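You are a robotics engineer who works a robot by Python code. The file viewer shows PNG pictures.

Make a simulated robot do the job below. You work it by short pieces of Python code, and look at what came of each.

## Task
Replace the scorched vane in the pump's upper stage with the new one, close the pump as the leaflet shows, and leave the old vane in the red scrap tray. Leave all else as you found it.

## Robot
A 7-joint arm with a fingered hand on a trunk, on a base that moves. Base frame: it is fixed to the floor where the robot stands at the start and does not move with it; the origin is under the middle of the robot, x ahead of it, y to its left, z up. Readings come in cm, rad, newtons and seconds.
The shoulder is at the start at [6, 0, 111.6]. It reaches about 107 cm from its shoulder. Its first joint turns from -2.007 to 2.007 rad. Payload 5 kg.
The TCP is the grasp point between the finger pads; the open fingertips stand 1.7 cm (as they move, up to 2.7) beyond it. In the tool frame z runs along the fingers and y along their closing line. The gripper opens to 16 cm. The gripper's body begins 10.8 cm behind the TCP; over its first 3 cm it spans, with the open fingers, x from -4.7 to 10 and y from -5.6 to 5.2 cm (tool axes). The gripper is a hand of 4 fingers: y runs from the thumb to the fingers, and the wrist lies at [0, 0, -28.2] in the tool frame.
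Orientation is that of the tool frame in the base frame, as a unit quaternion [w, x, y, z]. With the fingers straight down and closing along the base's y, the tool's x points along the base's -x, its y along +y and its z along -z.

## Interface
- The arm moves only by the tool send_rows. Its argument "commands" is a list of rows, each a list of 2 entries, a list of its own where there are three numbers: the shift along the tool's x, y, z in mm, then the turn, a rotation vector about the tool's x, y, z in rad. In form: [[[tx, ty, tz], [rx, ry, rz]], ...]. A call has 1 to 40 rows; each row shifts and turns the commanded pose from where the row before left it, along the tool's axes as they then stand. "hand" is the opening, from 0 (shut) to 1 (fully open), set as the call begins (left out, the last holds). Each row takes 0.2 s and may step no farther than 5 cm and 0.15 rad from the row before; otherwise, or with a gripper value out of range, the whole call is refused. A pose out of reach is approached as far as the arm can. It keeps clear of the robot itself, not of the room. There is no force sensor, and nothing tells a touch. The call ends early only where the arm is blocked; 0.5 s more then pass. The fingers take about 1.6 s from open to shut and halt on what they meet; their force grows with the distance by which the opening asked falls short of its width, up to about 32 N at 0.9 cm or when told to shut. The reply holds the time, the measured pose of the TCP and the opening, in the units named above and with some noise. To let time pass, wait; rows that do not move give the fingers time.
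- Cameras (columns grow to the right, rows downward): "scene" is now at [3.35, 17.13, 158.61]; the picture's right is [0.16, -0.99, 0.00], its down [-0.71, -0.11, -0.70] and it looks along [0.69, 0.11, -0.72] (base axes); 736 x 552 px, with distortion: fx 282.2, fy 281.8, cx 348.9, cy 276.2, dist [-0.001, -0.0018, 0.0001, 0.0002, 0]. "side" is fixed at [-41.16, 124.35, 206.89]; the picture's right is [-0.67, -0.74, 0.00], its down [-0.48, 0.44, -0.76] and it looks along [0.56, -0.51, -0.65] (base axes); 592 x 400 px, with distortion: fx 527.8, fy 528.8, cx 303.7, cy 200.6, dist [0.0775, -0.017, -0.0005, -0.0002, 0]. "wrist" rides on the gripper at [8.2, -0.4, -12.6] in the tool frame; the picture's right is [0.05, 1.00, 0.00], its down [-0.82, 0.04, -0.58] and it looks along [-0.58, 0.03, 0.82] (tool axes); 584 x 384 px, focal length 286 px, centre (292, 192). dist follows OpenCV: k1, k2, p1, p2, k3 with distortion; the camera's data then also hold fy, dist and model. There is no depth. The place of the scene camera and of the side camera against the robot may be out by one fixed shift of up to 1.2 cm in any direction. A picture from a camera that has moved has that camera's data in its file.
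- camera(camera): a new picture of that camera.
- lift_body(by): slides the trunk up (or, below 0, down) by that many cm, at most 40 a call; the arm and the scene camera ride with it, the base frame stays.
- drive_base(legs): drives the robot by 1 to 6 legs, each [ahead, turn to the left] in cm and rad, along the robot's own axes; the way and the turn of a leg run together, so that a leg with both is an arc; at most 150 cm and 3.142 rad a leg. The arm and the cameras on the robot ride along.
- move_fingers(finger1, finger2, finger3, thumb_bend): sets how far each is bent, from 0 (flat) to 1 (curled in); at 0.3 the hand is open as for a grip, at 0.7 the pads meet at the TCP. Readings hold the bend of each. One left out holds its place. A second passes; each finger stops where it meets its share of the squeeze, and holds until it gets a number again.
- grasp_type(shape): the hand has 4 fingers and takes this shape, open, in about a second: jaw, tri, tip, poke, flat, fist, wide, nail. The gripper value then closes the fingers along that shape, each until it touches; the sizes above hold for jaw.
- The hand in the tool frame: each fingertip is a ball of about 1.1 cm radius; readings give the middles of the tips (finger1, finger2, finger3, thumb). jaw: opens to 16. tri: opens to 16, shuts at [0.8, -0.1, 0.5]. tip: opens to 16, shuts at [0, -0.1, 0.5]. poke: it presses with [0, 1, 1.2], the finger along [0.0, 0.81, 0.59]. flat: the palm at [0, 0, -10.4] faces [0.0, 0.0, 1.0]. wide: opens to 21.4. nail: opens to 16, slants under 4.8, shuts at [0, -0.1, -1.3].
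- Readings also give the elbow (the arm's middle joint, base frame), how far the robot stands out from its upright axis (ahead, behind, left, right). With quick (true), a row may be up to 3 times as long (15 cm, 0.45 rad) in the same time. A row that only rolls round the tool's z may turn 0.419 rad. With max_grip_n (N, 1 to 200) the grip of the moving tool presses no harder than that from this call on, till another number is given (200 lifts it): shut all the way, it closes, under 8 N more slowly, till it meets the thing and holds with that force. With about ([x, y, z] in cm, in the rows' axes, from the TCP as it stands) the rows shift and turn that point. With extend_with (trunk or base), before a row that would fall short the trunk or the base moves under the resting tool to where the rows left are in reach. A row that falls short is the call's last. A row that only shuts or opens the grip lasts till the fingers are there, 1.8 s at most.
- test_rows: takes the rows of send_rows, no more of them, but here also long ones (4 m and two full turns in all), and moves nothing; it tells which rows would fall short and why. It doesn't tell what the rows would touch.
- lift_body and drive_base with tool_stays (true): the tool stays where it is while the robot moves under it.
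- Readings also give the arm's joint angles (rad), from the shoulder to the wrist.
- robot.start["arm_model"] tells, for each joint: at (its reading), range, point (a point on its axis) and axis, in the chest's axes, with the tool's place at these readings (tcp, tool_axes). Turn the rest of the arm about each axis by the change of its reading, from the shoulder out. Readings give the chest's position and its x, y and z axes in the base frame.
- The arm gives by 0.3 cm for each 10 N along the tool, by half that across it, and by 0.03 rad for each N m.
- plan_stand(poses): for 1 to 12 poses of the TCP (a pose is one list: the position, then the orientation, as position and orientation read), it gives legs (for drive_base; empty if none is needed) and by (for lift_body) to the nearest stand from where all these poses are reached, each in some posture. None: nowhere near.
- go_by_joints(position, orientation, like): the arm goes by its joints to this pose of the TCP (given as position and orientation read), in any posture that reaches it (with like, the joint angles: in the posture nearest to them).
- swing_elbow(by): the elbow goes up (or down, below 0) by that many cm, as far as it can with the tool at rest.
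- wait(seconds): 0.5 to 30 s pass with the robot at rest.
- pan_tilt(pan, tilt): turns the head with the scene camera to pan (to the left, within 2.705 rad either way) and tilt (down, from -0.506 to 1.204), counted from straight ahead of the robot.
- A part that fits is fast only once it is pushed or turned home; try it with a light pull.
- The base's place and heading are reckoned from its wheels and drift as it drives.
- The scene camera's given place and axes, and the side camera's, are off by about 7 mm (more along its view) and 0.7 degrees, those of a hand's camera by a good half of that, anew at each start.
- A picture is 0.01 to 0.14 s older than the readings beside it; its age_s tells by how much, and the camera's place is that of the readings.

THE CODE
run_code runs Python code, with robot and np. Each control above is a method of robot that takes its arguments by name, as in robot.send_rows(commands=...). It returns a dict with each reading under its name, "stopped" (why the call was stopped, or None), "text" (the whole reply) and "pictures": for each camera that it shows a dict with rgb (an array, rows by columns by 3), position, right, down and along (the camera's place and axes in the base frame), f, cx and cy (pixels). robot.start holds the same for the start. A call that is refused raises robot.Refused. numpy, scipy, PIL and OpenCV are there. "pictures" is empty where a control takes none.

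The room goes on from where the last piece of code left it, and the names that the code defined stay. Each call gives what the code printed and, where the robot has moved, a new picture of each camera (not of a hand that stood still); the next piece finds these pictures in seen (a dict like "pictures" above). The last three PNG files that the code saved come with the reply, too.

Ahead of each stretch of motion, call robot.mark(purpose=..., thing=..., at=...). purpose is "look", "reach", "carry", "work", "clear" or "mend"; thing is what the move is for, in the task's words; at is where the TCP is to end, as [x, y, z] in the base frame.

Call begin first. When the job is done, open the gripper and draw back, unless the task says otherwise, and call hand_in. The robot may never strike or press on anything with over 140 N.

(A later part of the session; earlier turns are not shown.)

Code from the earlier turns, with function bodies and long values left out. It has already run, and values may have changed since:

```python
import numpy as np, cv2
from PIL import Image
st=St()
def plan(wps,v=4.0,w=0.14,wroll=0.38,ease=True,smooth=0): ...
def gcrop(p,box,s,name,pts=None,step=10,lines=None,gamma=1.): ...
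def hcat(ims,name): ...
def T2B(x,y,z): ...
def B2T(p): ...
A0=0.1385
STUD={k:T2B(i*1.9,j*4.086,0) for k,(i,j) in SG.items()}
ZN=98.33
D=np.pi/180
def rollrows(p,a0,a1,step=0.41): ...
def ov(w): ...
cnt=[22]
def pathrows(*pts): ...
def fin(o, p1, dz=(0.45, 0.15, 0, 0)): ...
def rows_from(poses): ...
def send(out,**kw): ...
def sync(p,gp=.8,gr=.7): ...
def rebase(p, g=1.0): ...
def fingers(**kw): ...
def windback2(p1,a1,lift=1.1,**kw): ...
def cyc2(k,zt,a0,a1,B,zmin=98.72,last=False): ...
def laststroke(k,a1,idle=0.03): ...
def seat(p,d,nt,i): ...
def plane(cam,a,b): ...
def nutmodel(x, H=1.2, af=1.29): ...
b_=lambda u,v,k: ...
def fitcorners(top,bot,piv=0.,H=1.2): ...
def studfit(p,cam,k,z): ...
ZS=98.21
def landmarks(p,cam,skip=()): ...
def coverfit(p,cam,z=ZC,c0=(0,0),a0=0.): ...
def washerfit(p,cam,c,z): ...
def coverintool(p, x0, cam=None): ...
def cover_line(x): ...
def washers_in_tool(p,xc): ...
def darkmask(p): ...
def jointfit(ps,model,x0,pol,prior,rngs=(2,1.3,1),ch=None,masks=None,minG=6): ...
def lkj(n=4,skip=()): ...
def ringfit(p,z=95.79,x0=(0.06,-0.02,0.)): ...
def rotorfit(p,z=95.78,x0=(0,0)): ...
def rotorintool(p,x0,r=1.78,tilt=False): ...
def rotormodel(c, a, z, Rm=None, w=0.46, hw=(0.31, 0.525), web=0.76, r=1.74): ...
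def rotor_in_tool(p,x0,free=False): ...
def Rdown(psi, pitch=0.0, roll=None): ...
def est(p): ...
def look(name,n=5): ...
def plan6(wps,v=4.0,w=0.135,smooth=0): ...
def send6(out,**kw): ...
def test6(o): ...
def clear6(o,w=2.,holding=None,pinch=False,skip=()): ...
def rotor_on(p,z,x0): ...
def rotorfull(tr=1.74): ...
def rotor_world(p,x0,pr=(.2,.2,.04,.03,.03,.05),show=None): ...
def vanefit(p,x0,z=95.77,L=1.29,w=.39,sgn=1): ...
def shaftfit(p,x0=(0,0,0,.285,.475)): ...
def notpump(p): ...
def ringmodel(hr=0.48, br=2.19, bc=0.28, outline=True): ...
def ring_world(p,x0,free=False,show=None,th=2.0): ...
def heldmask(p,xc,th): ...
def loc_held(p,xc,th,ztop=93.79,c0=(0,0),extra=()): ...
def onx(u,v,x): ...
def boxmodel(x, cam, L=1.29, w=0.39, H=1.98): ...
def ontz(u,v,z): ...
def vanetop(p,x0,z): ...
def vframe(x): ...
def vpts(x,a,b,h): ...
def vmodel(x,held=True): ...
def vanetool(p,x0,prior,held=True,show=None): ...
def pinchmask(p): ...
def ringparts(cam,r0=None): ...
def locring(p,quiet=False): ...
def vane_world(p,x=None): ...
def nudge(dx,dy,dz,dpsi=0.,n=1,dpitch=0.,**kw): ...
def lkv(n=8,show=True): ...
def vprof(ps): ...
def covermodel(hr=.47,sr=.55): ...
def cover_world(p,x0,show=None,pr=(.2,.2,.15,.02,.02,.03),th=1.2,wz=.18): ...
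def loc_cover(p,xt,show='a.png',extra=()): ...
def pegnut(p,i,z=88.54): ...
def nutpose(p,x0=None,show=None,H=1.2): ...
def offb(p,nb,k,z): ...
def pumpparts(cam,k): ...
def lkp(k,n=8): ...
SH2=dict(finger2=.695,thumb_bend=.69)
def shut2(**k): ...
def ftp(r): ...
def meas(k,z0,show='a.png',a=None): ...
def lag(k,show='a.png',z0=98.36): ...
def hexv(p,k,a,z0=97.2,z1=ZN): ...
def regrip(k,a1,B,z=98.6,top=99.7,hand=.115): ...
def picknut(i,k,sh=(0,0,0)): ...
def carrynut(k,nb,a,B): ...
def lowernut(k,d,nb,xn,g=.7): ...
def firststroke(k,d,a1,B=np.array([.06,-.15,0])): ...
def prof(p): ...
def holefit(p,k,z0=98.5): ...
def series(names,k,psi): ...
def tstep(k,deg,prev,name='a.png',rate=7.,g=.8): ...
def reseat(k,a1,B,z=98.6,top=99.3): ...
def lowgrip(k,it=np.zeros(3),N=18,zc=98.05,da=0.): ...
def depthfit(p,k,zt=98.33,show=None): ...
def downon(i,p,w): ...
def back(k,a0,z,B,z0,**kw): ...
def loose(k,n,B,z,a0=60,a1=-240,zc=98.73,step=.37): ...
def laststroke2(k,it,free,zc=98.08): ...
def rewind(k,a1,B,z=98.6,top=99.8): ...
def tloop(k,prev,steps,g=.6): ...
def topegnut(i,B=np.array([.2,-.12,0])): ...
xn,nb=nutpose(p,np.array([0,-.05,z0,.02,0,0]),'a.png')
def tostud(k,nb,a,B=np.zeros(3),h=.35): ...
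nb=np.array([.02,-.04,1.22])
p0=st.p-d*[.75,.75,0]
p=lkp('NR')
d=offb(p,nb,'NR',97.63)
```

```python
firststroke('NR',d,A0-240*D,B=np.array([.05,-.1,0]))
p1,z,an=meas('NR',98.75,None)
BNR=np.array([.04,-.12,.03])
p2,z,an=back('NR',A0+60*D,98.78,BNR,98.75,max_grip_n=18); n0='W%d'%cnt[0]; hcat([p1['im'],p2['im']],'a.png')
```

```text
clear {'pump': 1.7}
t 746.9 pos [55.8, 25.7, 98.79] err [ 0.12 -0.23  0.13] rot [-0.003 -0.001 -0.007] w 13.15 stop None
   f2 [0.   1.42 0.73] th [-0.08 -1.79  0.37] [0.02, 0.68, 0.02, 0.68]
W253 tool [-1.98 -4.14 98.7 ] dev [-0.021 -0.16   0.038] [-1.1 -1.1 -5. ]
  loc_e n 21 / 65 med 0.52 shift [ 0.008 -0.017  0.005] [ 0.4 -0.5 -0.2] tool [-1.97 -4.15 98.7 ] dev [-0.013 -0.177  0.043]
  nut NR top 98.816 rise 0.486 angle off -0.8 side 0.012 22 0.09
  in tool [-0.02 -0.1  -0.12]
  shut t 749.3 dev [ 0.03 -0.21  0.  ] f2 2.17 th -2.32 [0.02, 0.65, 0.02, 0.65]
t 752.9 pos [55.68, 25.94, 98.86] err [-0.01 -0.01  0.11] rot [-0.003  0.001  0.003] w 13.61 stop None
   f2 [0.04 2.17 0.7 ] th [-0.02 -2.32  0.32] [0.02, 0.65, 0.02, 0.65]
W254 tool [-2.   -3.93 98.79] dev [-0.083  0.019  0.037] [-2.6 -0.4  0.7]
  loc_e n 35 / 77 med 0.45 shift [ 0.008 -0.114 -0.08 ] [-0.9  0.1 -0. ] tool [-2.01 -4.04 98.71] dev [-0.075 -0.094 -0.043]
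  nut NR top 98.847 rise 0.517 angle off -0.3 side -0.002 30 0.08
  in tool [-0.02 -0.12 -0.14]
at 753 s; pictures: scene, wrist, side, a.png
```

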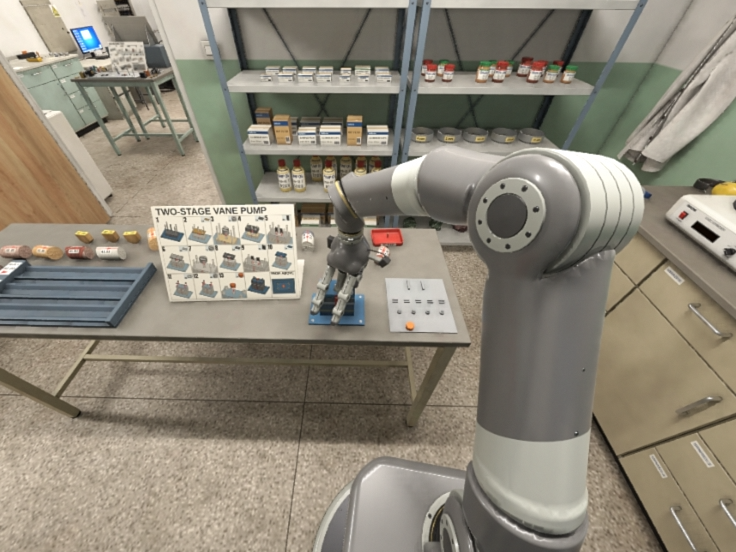

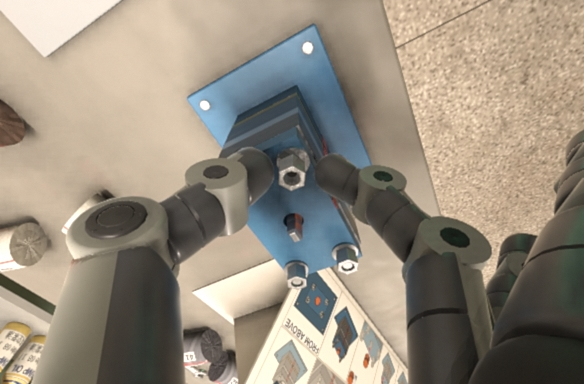

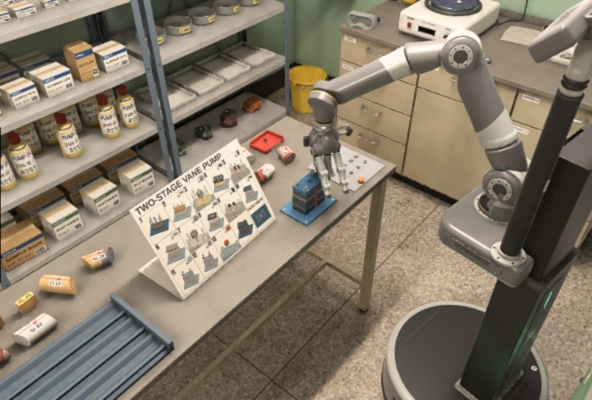

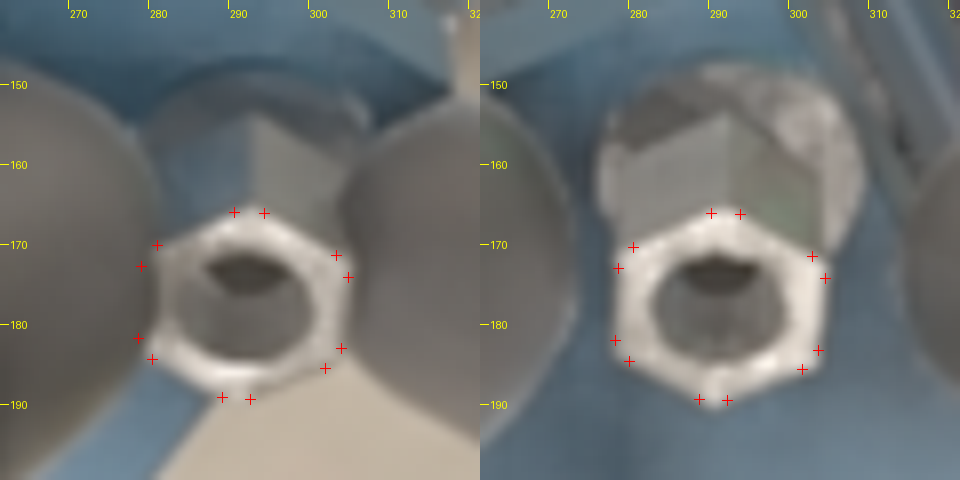

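```python
BNR=np.array([0.,-.11,.03])
nudge(.07,-.03,0)
p2,z,an,names=loose('NR',3,BNR,98.8)
A=series(['W230','W231','W232','W233','W234'],'NL',A0+60*D); B_=series([n0]+names,'NR',A0+60*D)
W=Image.new('RGB',(A.width,A.height*2)); W.paste(A,(0,0)); W.paste(B_,(0,A.height)); W.save('a.png')
```

```text
t 753.4 pos [55.77, 25.85, 98.81] err [ 0.01 -0.08  0.06] rot [-0.003 -0.002  0.001] w 13.61 stop None
  shut t 754.6 dev [-0.04 -0.08  0.1 ] f2 1.22 th -1.37 [0.02, 0.69, 0.02, 0.7]
t 758.3 pos [55.6, 25.94, 98.81] err [-0.16  0.01  0.06] rot [ 0.004 -0.002 -0.009] w 12.82 stop None
   f2 [-0.02  1.34  0.68] th [ 0.02 -1.35  0.63] [0.02, 0.68, 0.02, 0.7]
  shut t 759.3 dev [-0.02 -0.11  0.05] f2 2.06 th -2.36 [0.02, 0.65, 0.02, 0.65]
t 763.3 pos [55.68, 25.85, 98.88] err [-0.05 -0.09  0.18] rot [ 0.003 -0.001 -0.005] w 13.66 stop None
   f2 [0.05 2.06 0.6 ] th [ 0.02 -2.36  0.35] [0.02, 0.65, 0.02, 0.65]
W255 tool [-2.01 -4.02 98.79] dev [-0.113 -0.064  0.085] [ 1.  -1.6 -5. ]
  loc_e n 35 / 76 med 0.4 shift [ 0.131 -0.036 -0.037] [ 0.1 -0.4 -0.5] tool [-1.88 -4.08 98.75] dev [ 0.017 -0.099  0.048]
  nut NR top 98.783 rise 0.453 angle off 0.7 side 0.006 30 0.08
  in tool [ 0.02  0.01 -0.04]
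  shut t 764.6 dev [ 0.16 -0.09  0.11] f2 1.54 th -1.47 [0.02, 0.67, 0.02, 0.7]
t 768.2 pos [55.75, 25.87, 98.71] err [ 0.02 -0.07  0.01] rot [ 0.003 -0.004 -0.013] w 13.0 stop None
   f2 [0.04 1.34 0.74] th [ 0.03 -1.65  0.21] [0.02, 0.69, 0.02, 0.67]
  shut t 769.1 dev [ 0.05 -0.02  0.06] f2 1.96 th -2.21 [0.02, 0.65, 0.02, 0.65]
t 772.8 pos [55.9, 25.91, 98.62] err [ 0.17 -0.03 -0.08] rot [ 0.004 -0.002 -0.002] w 13.61 stop None
   f2 [-0.03  1.96  0.79] th [ 0.   -2.29  0.44] [0.02, 0.65, 0.02, 0.64]
W256 tool [-1.84 -4.02 98.62] dev [ 0.048 -0.04  -0.085] [ 1.5 -2.6 -1.9]
  loc_e n 32 / 74 med 0.42 shift [ 0.03   0.016 -0.009] [-0.1  0.3 -0.3] tool [-1.81 -4.01 98.61] dev [ 0.078 -0.024 -0.094]
  nut NR top 98.732 rise 0.402 angle off 13.8 side -0.005 30 0.11
  in tool [ 0.11  0.04 -0.13]
angle off!
at 773 s; pictures: scene, wrist, side, tmp.png, a.png
```

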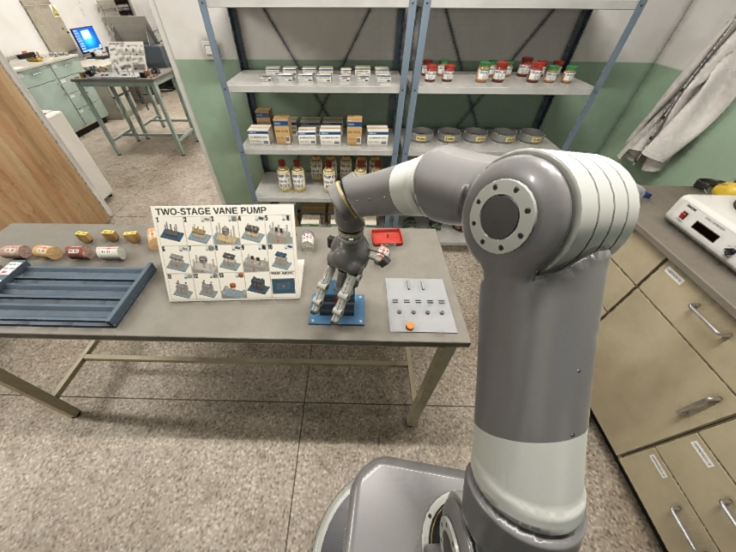

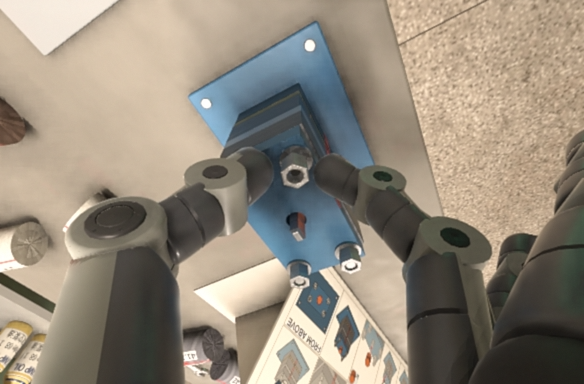

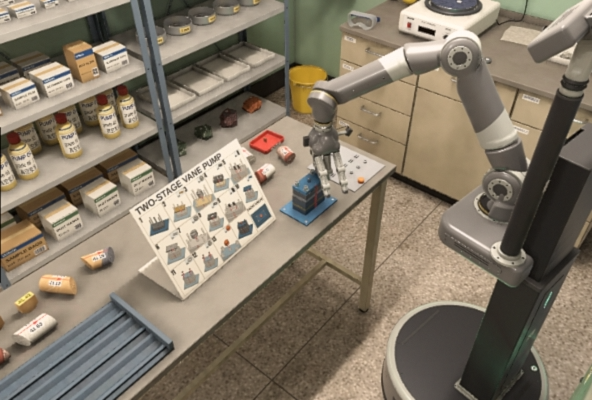

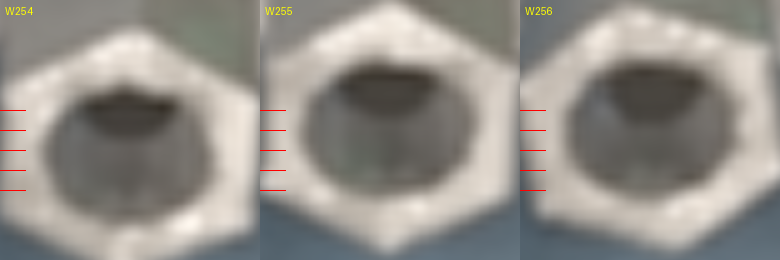

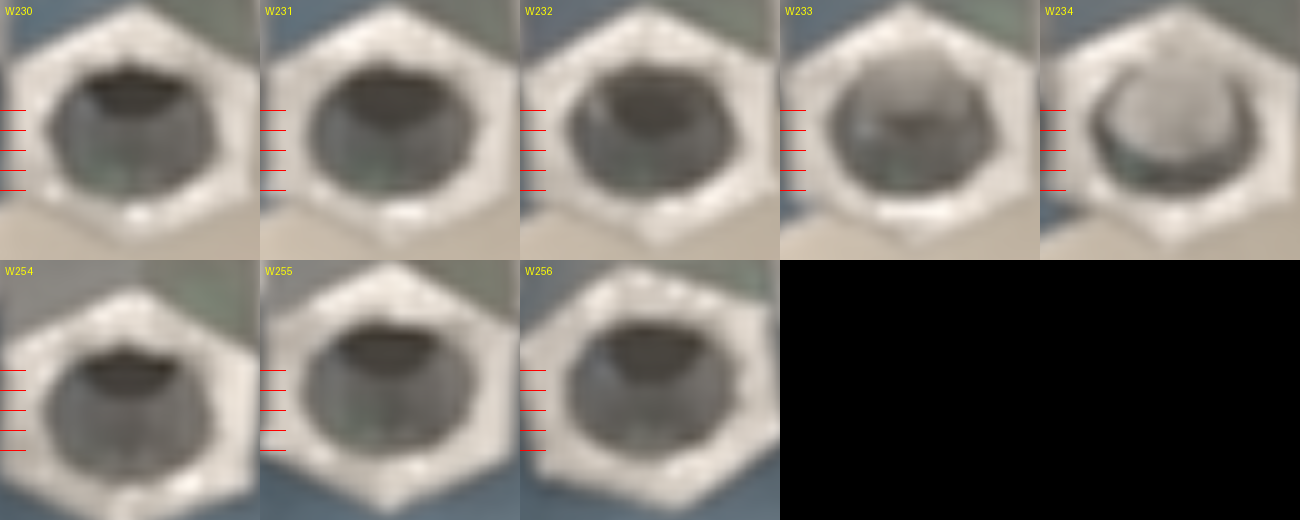

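```python
nudge(-.05,-.07,.07)
BNR=np.array([0.03,-.07,.0])
p2,z,an,nm=loose('NR',2,BNR,98.73,step=.33); names+=nm
A=series(['W230','W231','W232','W233','W234'],'NL',A0+60*D); B_=series(names,'NR',A0+60*D)
W=Image.new('RGB',(A.width,A.height*2)); W.paste(A,(0,0)); W.paste(B_,(0,A.height)); W.save('a.png')
```

```text
t 773.5 pos [55.77, 25.89, 98.77] err [0.08 0.03 0.  ] rot [ 0.003 -0.001 -0.006] w 13.61 stop None
  shut t 774.7 dev [ 0.11  0.   -0.03] f2 1.2 th -1.37 [0.02, 0.69, 0.02, 0.69]
t 778.6 pos [55.84, 25.75, 98.77] err [ 0.15 -0.11  0.  ] rot [-0.004 -0.003 -0.011] w 12.83 stop None
   f2 [0.01 1.22 0.54] th [ 0.06 -1.59  0.43] [0.02, 0.69, 0.02, 0.68]
  shut t 779.5 dev [-0.09 -0.2  -0.09] f2 2.02 th -2.32 [0.02, 0.65, 0.02, 0.65]
t 783.3 pos [55.78, 25.76, 98.78] err [ 0.08 -0.14  0.05] rot [ 0.001 -0.004 -0.004] w 13.63 stop None
   f2 [0.04 2.02 0.62] th [-0.06 -2.32  0.44] [0.02, 0.65, 0.02, 0.65]
W257 tool [-1.98 -4.14 98.75] dev [-0.046 -0.133  0.021] [ 0.4 -3.1 -3.6]
  loc_e n 36 / 77 med 0.45 shift [-0.034  0.066 -0.103] [ 0.2  0.8 -0.6] tool [-2.01 -4.07 98.65] dev [-0.079 -0.067 -0.082]
  nut NR top 98.686 rise 0.356 angle off 4.0 side -0.004 30 0.15
  in tool [-0.04 -0.1  -0.04]
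  shut t 784.5 dev [ 0.11 -0.19  0.09] f2 1.36 th -1.44 [0.02, 0.69, 0.02, 0.69]
t 789.2 pos [55.75, 25.72, 98.83] err [ 0.05 -0.18  0.1 ] rot [ 0.002 -0.005 -0.01 ] w 12.8 stop None
   f2 [-0.01  1.37  0.68] th [ 0.02 -1.36  0.48] [0.02, 0.69, 0.02, 0.7]
  shut t 790.5 dev [ 0.14 -0.18  0.15] f2 1.96 th -2.35 [0.02, 0.65, 0.02, 0.65]
t 794.2 pos [55.7, 25.79, 98.71] err [ 0.   -0.11 -0.02] rot [-0.007  0.003 -0.006] w 13.67 stop None
   f2 [0.   2.03 0.54] th [ 0.02 -2.35  0.34] [0.02, 0.65, 0.02, 0.65]
W258 tool [-1.94 -4.09 98.71] dev [-0.009 -0.081 -0.024] [-5.3  2.1 -7.1]
  loc_e n 32 / 75 med 0.32 shift [ 0.056 -0.069  0.029] [-0.7 -0.2 -0.8] tool [-1.89 -4.17 98.74] dev [ 0.047 -0.15   0.005]
  nut NR top 98.627 rise 0.297 angle off 4.4 side 0.001 30 0.07
  in tool [-0.07  0.05  0.11]
at 794 s; pictures: scene, wrist, side, tmp.png, a.png
```

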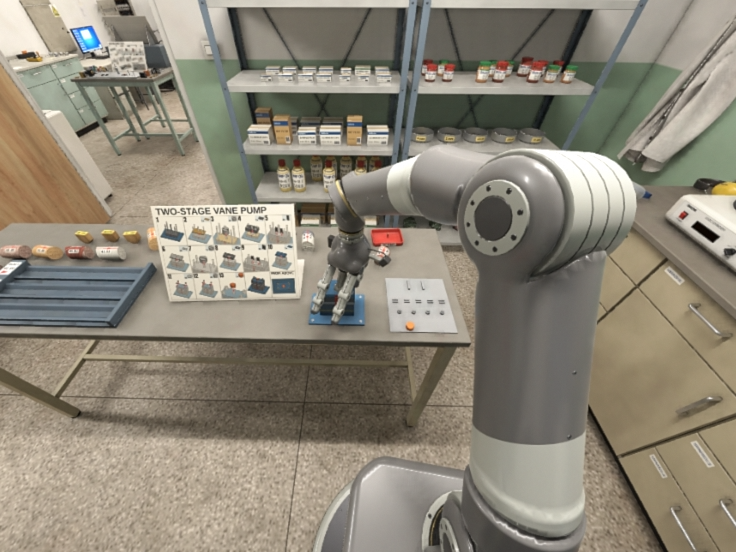

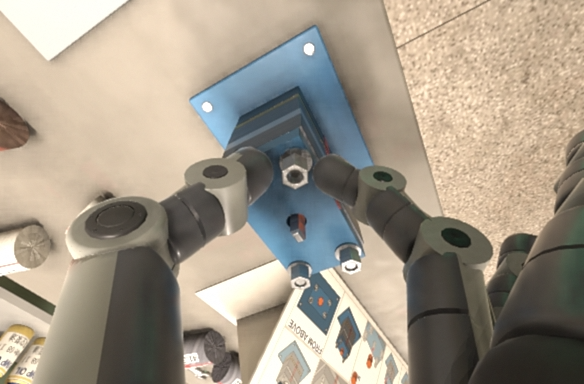

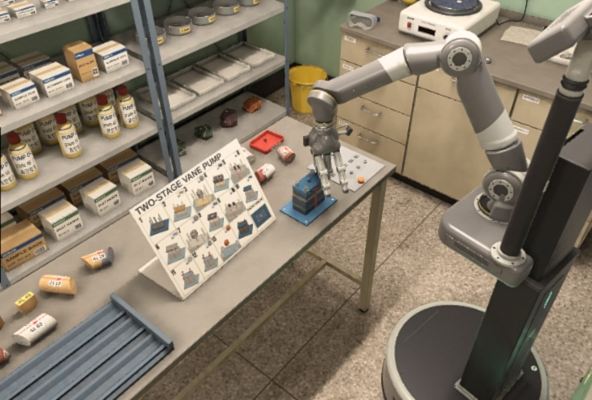

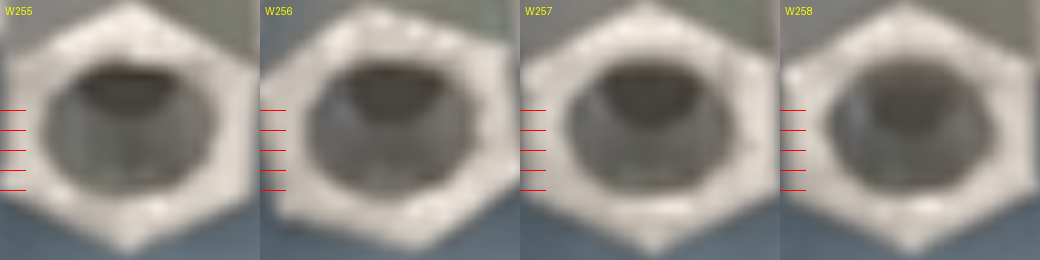

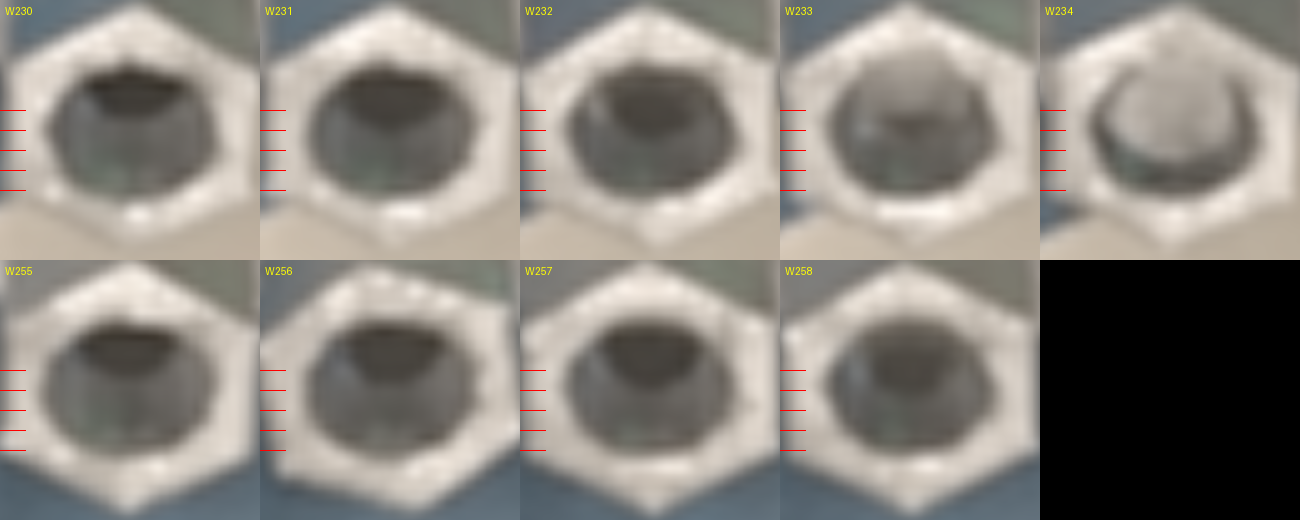

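```python
def loose2(k,B,z,press=.2,a0=60,a1=-240,zc=98.73,step=.37):
    shut2(**SH2)
    p0=st.p.copy(); b=st.psi; p1=p0-[0,0,press]
    o=np.vstack([np.r_[p0-[0,0,press*.6],b-.05,0],np.r_[p1,b-.19,0],rollrows(p1,b-.19,A0+a1*D,step=step)])
    r=send(o); ftp(r)
    p2,z,an=back(k,A0+a0*D,zc,B,z-.1); return p2,z,an,'W%d'%cnt[0]
p2,z,an,nm=loose2('NR',BNR,98.63); names.append(nm)
A=series(['W231','W232','W233','W234'],'NL',A0+60*D); B_=series(names[-3:],'NR',A0+60*D)
W=Image.new('RGB',(A.width,A.height*2)); W.paste(A,(0,0)); W.paste(B_,(0,A.height)); W.save('a.png')
```

```text
shut t 795.5 dev [ 0.09 -0.16  0.08] f2 1.61 th -1.53 [0.02, 0.67, 0.02, 0.69]
t 799.3 pos [55.81, 25.8, 98.71] err [ 0.11 -0.1   0.18] rot [-0.002 -0.004 -0.011] w 12.86 stop None
   f2 [-0.04  1.36  0.68] th [-0.03 -1.5   0.22] [0.02, 0.68, 0.02, 0.68]
  shut t 800.6 dev [-0.12 -0.16  0.02] f2 2.11 th -2.34 [0.02, 0.65, 0.02, 0.65]
t 804.3 pos [55.92, 25.85, 98.75] err [ 0.22 -0.05  0.02] rot [ 0.003 -0.001 -0.002] w 13.62 stop None
   f2 [0.02 2.11 0.66] th [ 0.09 -2.34  0.45] [0.02, 0.65, 0.02, 0.65]
W259 tool [-1.83 -4.13 98.78] dev [ 0.104 -0.103  0.051] [ 1.9 -1.3 -2.8]
  loc_e n 31 / 75 med 0.41 shift [-0.024 -0.027  0.034] [-0.3 -0.2 -0.1] tool [-1.86 -4.15 98.82] dev [ 0.08  -0.13   0.085]
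  nut NR top 98.531 rise 0.201 angle off -0.2 side 0.0 30 0.06
  in tool [-0.04  0.07  0.28]
at 804 s; pictures: scene, wrist, side, tmp.png, a.png
```

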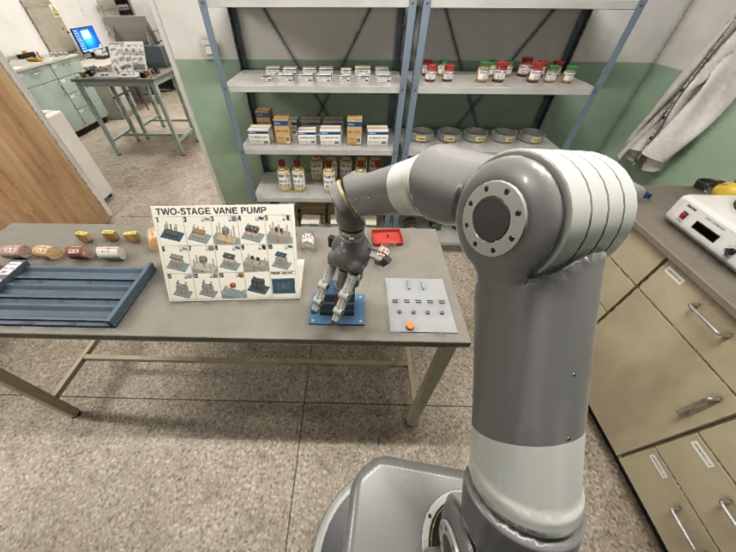

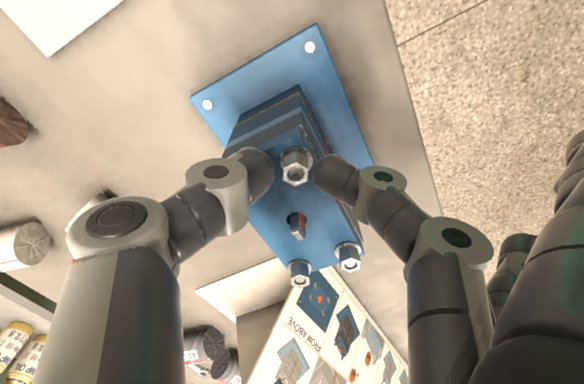

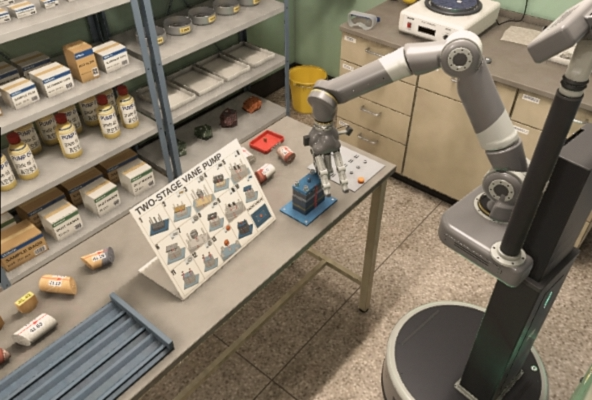

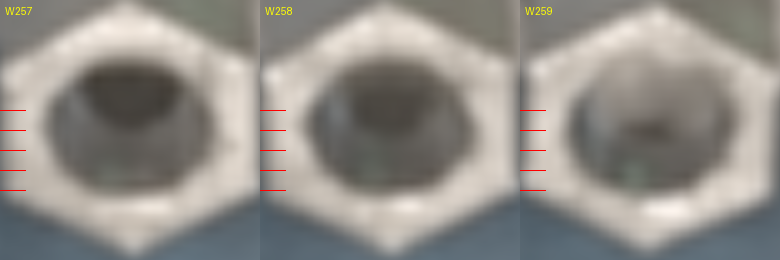

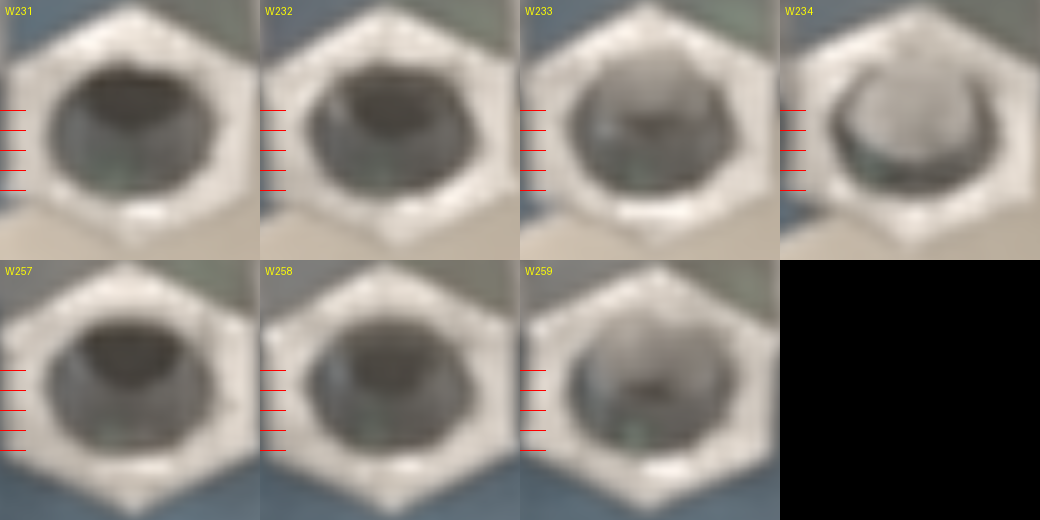

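```python
p2,z,an,nm=loose2('NR',BNR,98.53,zc=98.7); names.append(nm)
x,im=depthfit(p2,'NR',98.42,show='a.png')
```

```text
shut t 805.6 dev [ 0.19 -0.2   0.22] f2 1.59 th -1.53 [0.02, 0.67, 0.02, 0.69]
t 809.4 pos [55.88, 25.61, 98.83] err [ 0.18 -0.29  0.3 ] rot [ 0.005 -0.004 -0.014] w 12.99 stop None
   f2 [-0.01  1.37  0.61] th [ 0.02 -1.55  0.52] [0.02, 0.68, 0.02, 0.69]
  shut t 811.1 dev [ 0.15 -0.14  0.16] f2 1.96 th -2.24 [0.02, 0.65, 0.02, 0.65]
t 814.8 pos [55.82, 25.71, 98.79] err [ 0.12 -0.19  0.09] rot [ 0.     0.    -0.009] w 13.62 stop None
   f2 [-0.04  1.96  0.58] th [-0.07 -2.24  0.39] [0.02, 0.65, 0.02, 0.65]
W260 tool [-1.9  -4.07 98.75] dev [ 0.026 -0.054  0.048] [-0.1 -0.6 -7.9]
  loc_e n 34 / 73 med 0.42 shift [ 0.047 -0.069 -0.019] [-0.2  0.  -0.7] tool [-1.86 -4.14 98.73] dev [ 0.073 -0.123  0.029]
  nut NR top 98.452 rise 0.122 angle off -1.1 side 0.01 30 0.08
  in tool [-0.03  0.06  0.28]
  nut top over stud 0.226 r 0.317 xy [-0.01 -0.  ] 28 0.09
at 815 s; pictures: scene, wrist, side, a.png
```

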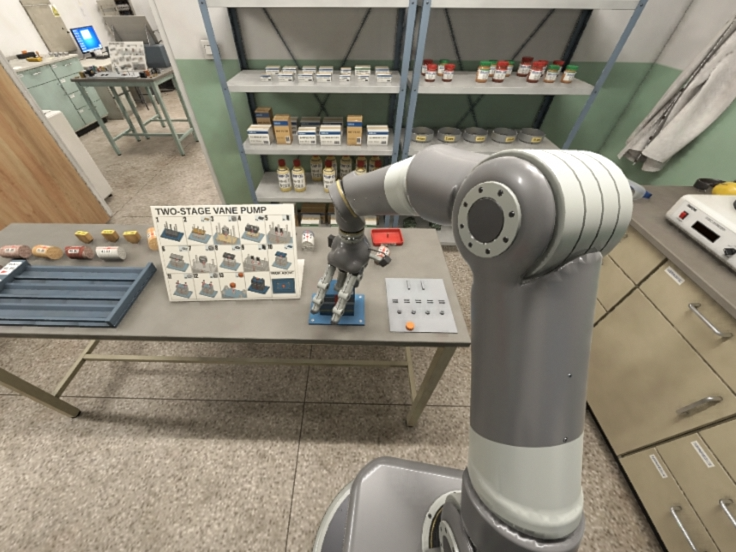

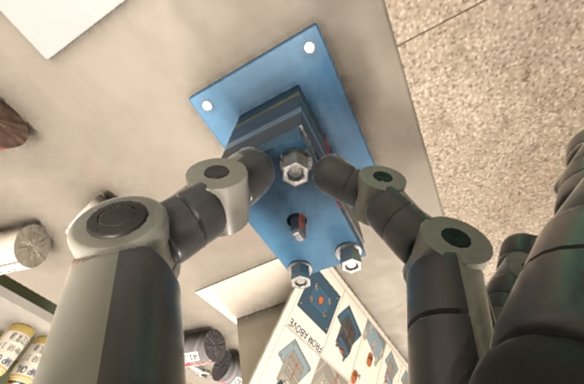

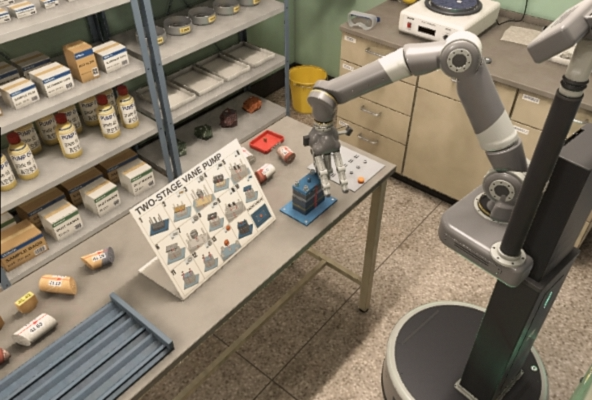

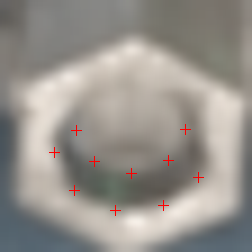

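```python
p2,z,an,nm=loose2('NR',np.array([.07,-.12,0]),98.45,press=.25,a0=-60,a1=-180,zc=98.62,step=.33)
pa,a=lag('NR',None,z0=98.33); pa['it']=pa['Q'].inv().apply(STUD['NR']+[0,0,ZN]-pa['t']); print(pa['it'].round(2)); depthfit(pa,'NR')
gcrop(pa,(262,140,326,200),11,'a.png',gamma=.8,step=5)
```

```text
shut t 816.1 dev [ 0.24 -0.15  0.16] f2 1.61 th -1.54 [0.02, 0.67, 0.02, 0.69]
t 819.7 pos [54.14, 25.94, 98.44] err [-1.56  0.04 -0.01] rot [-0.004  0.028 -0.   ] w 12.76 stop None
   f2 [0.06 1.24 0.72] th [ 0.04 -1.4   0.46] [0.02, 0.69, 0.02, 0.69]
  shut t 820.8 dev [-1.56 -0.04 -0.12] f2 2.12 th -2.37 [0.02, 0.65, 0.02, 0.65]
t 823.0 pos [55.78, 25.98, 98.72] err [0.12 0.03 0.1 ] rot [-0.002 -0.004 -0.005] w 13.62 stop None
   f2 [0.05 2.12 0.72] th [ 0.04 -2.37  0.47] [0.02, 0.65, 0.02, 0.65]
W261 tool [-1.86 -3.94 98.66] dev [0.094 0.031 0.043] [-1.9 -3.5 -4.2]
  loc_e n 47 / 77 med 0.12 shift [-0.012 -0.003  0.039] [-0.5 -1.7  1.2] tool [-1.87 -3.94 98.7 ] dev [0.081 0.028 0.082]
  nut NR top 98.19 rise -0.14 angle off -3.4 side 0.003 28 0.12
  in tool [-0.11 -0.1   0.51]
W262 tool [-1.86 -3.94 98.66] dev [0.094 0.031 0.043] [-1.9 -3.5 -4.2]
  loc_e n 47 / 77 med 0.12 shift [-0.012 -0.003  0.039] [-0.5 -1.7  1.2] tool [-1.87 -3.94 98.7 ] dev [0.081 0.028 0.082]
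  psi -60 lag 0.9 top 98.2 31 0.24
[-0.11 -0.1   0.37]
  nut top over stud 0.138 r 0.321 xy [-0.07  0.05] 28 0.06
at 823 s; pictures: scene, wrist, side, a.png
```

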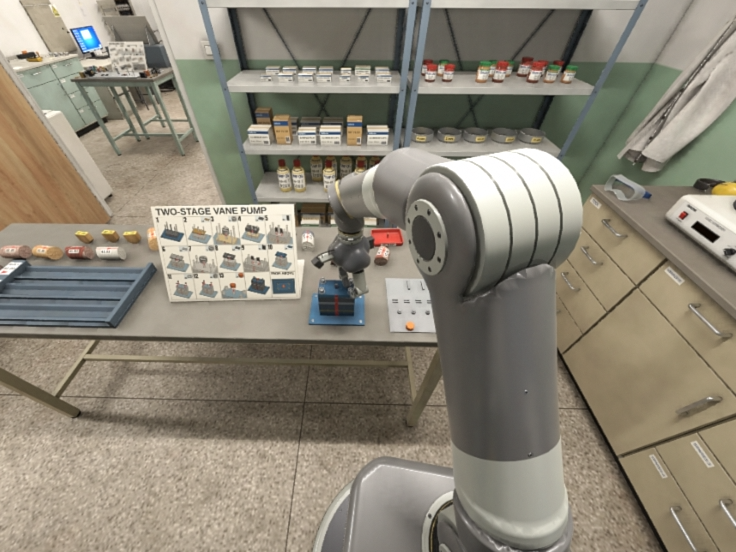

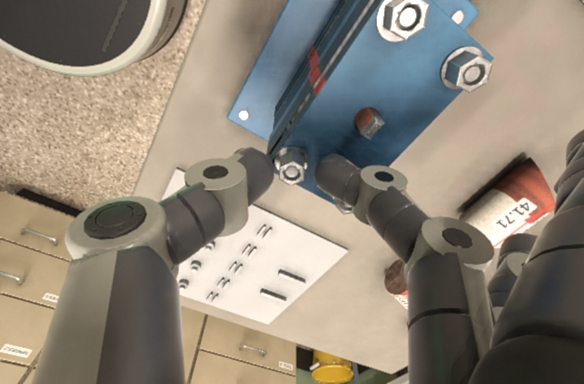

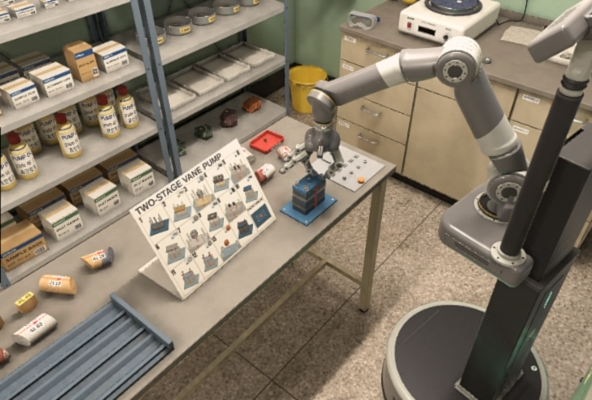

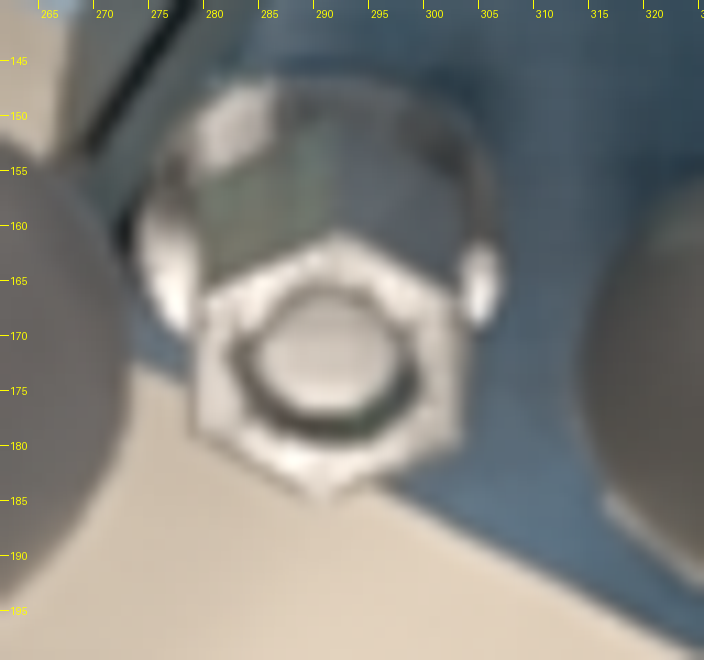

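```python
x,_=depthfit(pa,'NR'); it=pa['Q'].inv().apply(STUD['NR']+[x[0],x[1],ZN]-pa['t']); print(it.round(2))
COV0=np.array([-.03,.02,96.99])
pb=lowgrip('NR',it,da=0.,N=20)
assert pb['t'][2]<98.75
gcrop(pb,(272,140,316,190),12,'a.png',gamma=.8,step=5,lines=hexv(pb,'NR',st.psi+np.pi/2))
```

```text
nut top over stud 0.138 r 0.321 xy [-0.07  0.05] 28 0.06
[-0.03 -0.12  0.37]
t 823.9 pos [55.86, 25.85, 98.33] err [ 0.26 -0.02  0.28] rot [ 0.001 -0.007 -0.007] w 1.49 stop None
t 825.2 pos [55.75, 25.71, 98.45] err [ 0.15 -0.16  0.4 ] rot [-0.002 -0.008 -0.007] w 1.07 stop None
   f2 [0.02 1.15 0.36] th [-0.04 -1.34  0.16] [0.26, 0.7, 0.25, 0.68]
W263 tool [-1.92 -4.16 98.38] dev [ 0.117 -0.122  0.334] [-0.6 -6.7 -6.8]
  loc_e n 34 / 57 med 0.33 shift [-0.081  0.064 -0.01 ] [-0.  -0.9  1.2] tool [-1.99 -4.08 98.37] dev [ 0.036 -0.058  0.323]
  psi -60 lag 2.3 top 98.36 2 0.0
[-0.05  0.08  0.04]
at 825 s; pictures: scene, wrist, side, a.png
```

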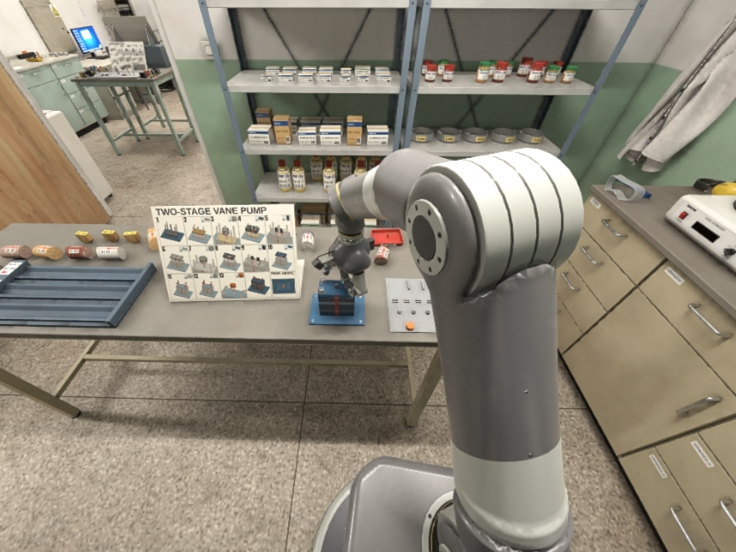

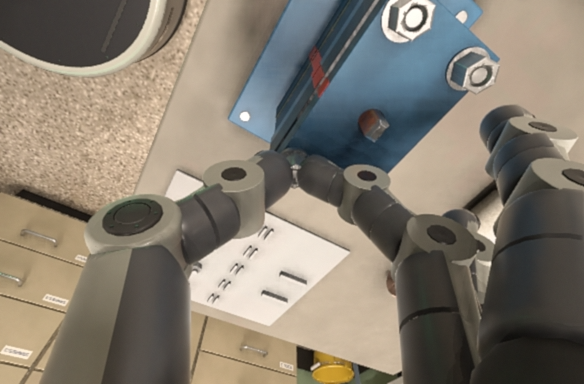

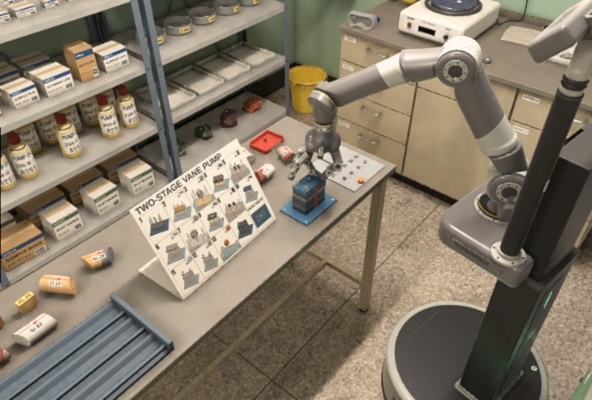

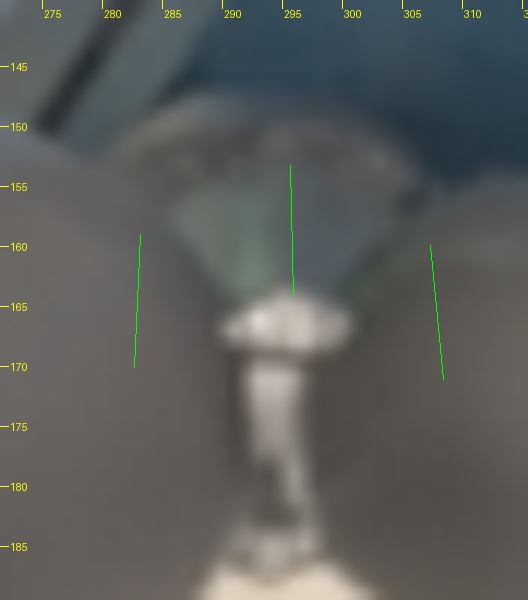

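```python
pc=tloop('NR',pb,[28,26,24],g=.5)
```

```text
t 826.6 pos [55.62, 25.68, 98.5] err [-0.01 -0.19  0.45] rot [-0.001 -0.004 -0.006] w 1.03 stop None
   f2 [0.   1.25 0.5 ] th [-0.04 -1.34  0.16] [0.27, 0.69, 0.27, 0.68]
W264 tool [-2.02 -4.2  98.45] dev [-0.009 -0.169  0.402] [-2.3 -2.5 -5.9]
  loc_e n 31 / 43 med 0.16 shift [-0.03  -0.067 -0.076] [-0.  -0.9  0.8] tool [-2.06 -4.26 98.38] dev [-0.039 -0.236  0.326]
  psi -88 lag 10.0 top 98.44 4 0.05
[0.17 0.16 0.05]
t 828.2 pos [55.8, 25.8, 98.48] err [ 0.14 -0.16  0.43] rot [ 0.005 -0.004 -0.003] w 0.96 stop None
   f2 [0.   1.25 0.5 ] th [ 0.   -1.64  0.42] [0.17, 0.69, 0.17, 0.68]
W265 tool [-1.93 -4.18 98.41] dev [ 0.053 -0.231  0.364] [ 2.6 -2.1 -4.5]
  loc_e n 30 / 53 med 0.23 shift [-0.141 -0.011 -0.03 ] [-0.1  0.2  0.5] tool [-2.07 -4.17 98.38] dev [-0.088 -0.242  0.334]
  psi -114 lag 5.7 top 98.35 7 0.02
[0.15 0.12 0.05]
t 830.1 pos [55.76, 25.66, 98.42] err [ 0.05 -0.36  0.37] rot [-0.004  0.003  0.004] w 1.13 stop None
   f2 [0.   1.25 0.5 ] th [-0.06 -1.8   0.4 ] [0.2, 0.69, 0.21, 0.67]
W266 tool [-1.99 -4.25 98.32] dev [-0.052 -0.37   0.271] [-2.8  2.8  1.9]
  loc_e n 49 / 69 med 0.22 shift [-0.012  0.085  0.174] [ 0.9 -2.5  1.1] tool [-2.   -4.16 98.5 ] dev [-0.064 -0.285  0.445]
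  psi -138 lag 14.5 top 98.45 9 0.1
[0.12 0.01 0.16]
at 830 s; pictures: scene, wrist, side, tmp2.png, a.png
```

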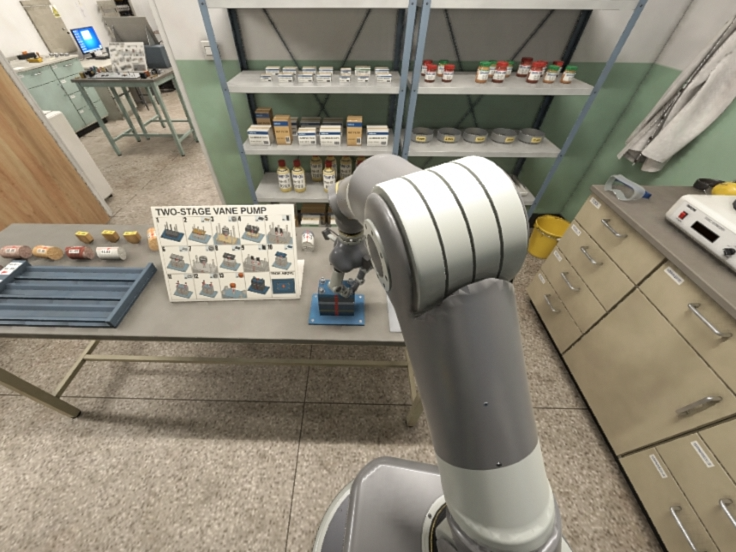

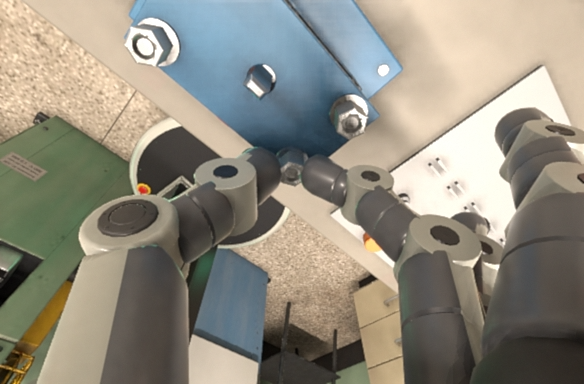

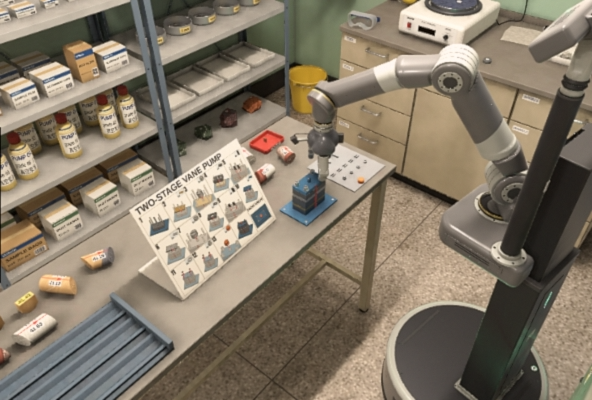

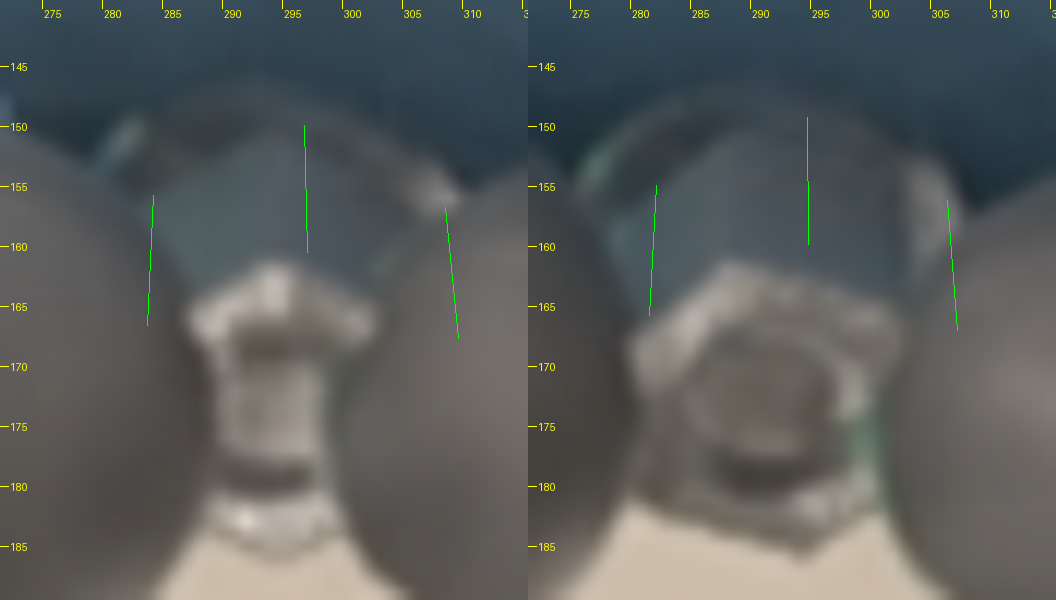

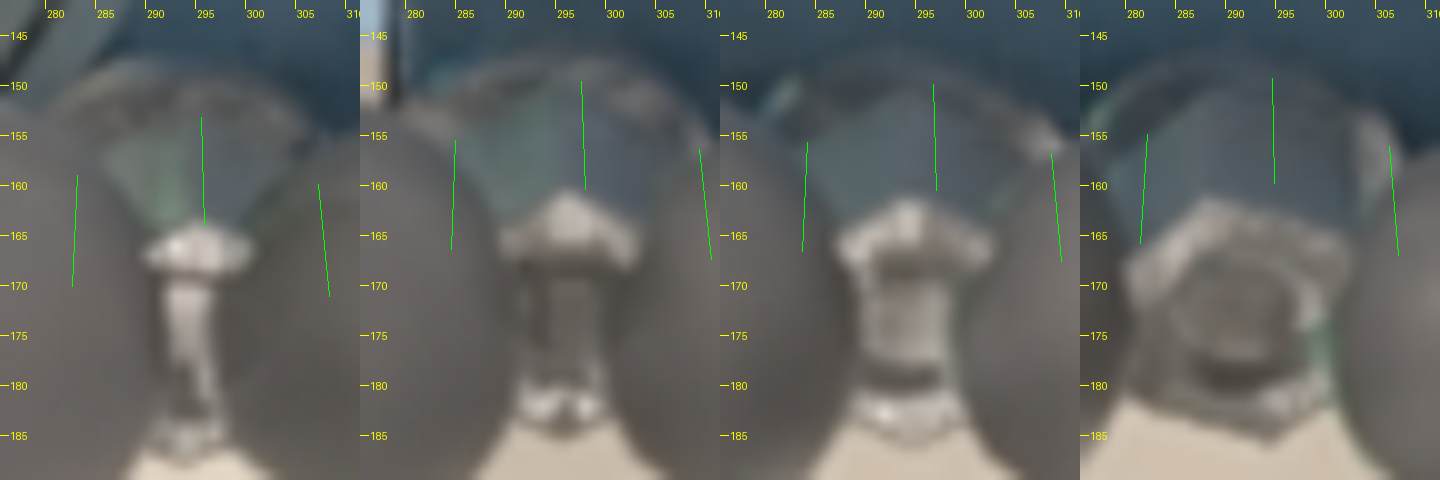

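```python
pa,a=reseat('NR',A0-120*D,np.array([.03,-.16,0])); x,_=depthfit(pa,'NR')
it=pa['Q'].inv().apply(STUD['NR']+[x[0],x[1],ZN]-pa['t']); print(it.round(2))
assert abs(a)<10*D
pb=lowgrip('NR',it,da=a+1*D,N=20)
assert pb['t'][2]<98.75
pb['it']=pb['it']+(it-pa['it'])
pc=tstep('NR',20,pb,rate=6,g=.6)
```

```text
t 831.8 pos [55.85, 25.72, 98.59] err [ 0.15 -0.27 -0.01] rot [-0.001 -0.003 -0.009] w 1.98 stop None
   f2 [0.06 2.02 0.61] th [-0.04 -2.27  0.34] [0.02, 0.65, 0.02, 0.65]
W267 tool [-1.83 -4.23 98.58] dev [ 0.114 -0.293 -0.019] [ 0.1 -3.5 -8.8]
  loc_e n 34 / 67 med 0.31 shift [-0.068  0.041  0.069] [ 0.  -1.5  0.5] tool [-1.9  -4.18 98.65] dev [ 0.047 -0.252  0.05 ]
  psi -120 lag 1.2 top 98.4 28 0.12
[ 0.08 -0.05  0.32]
[111, 106, 102, 101, 102, 105, 113, 117, 121, 117, 96, 71, 67, 112, 196, 241, 212, 166, 162, 173, 176, 175]
  nut top over stud 0.205 r 0.355 xy [-0.08  0.04] 28 0.08
[ 0.09 -0.14  0.32]
t 833.0 pos [55.72, 25.81, 98.43] err [ 0.09 -0.28  0.38] rot [-0.001  0.002 -0.009] w 1.39 stop None
t 834.3 pos [55.7, 25.75, 98.45] err [ 0.07 -0.34  0.4 ] rot [-0.001  0.002 -0.009] w 1.13 stop None
   f2 [0.03 1.18 0.35] th [ 0.05 -1.29  0.23] [0.27, 0.7, 0.24, 0.68]
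W268 tool [-1.99 -4.06 98.35] dev [ 0.005 -0.25   0.303] [-0.1  0.8 -7.8]
  loc_e n 37 / 56 med 0.27 shift [-0.074 -0.045  0.029] [ 0.1 -2.3  1.7] tool [-2.07 -4.1  98.38] dev [-0.069 -0.296  0.333]
  psi -118 lag 24.2 top 98.36 1 0.0
[0.09 0.14 0.05]
t 837.1 pos [55.7, 25.77, 98.49] err [ 0.03 -0.36  0.44] rot [ 0.006 -0.004 -0.008] w 1.03 stop None
   f2 [-0.01  1.28  0.55] th [ 0.05 -1.29  0.23] [0.27, 0.7, 0.27, 0.68]
W269 tool [-1.99 -4.09 98.47] dev [-0.026 -0.322  0.419] [ 4.6 -2.6 -6.6]
  loc_e n 11 / 67 med 0.33 shift [0.006 0.005 0.021] [0.6 1.2 1. ] tool [-1.98 -4.08 98.49] dev [-0.02  -0.318  0.441]
  psi -138 lag 5.7 top 98.31 3 0.03
[0.06 0.06 0.16]
at 838 s; pictures: scene, wrist, side, a.png
```

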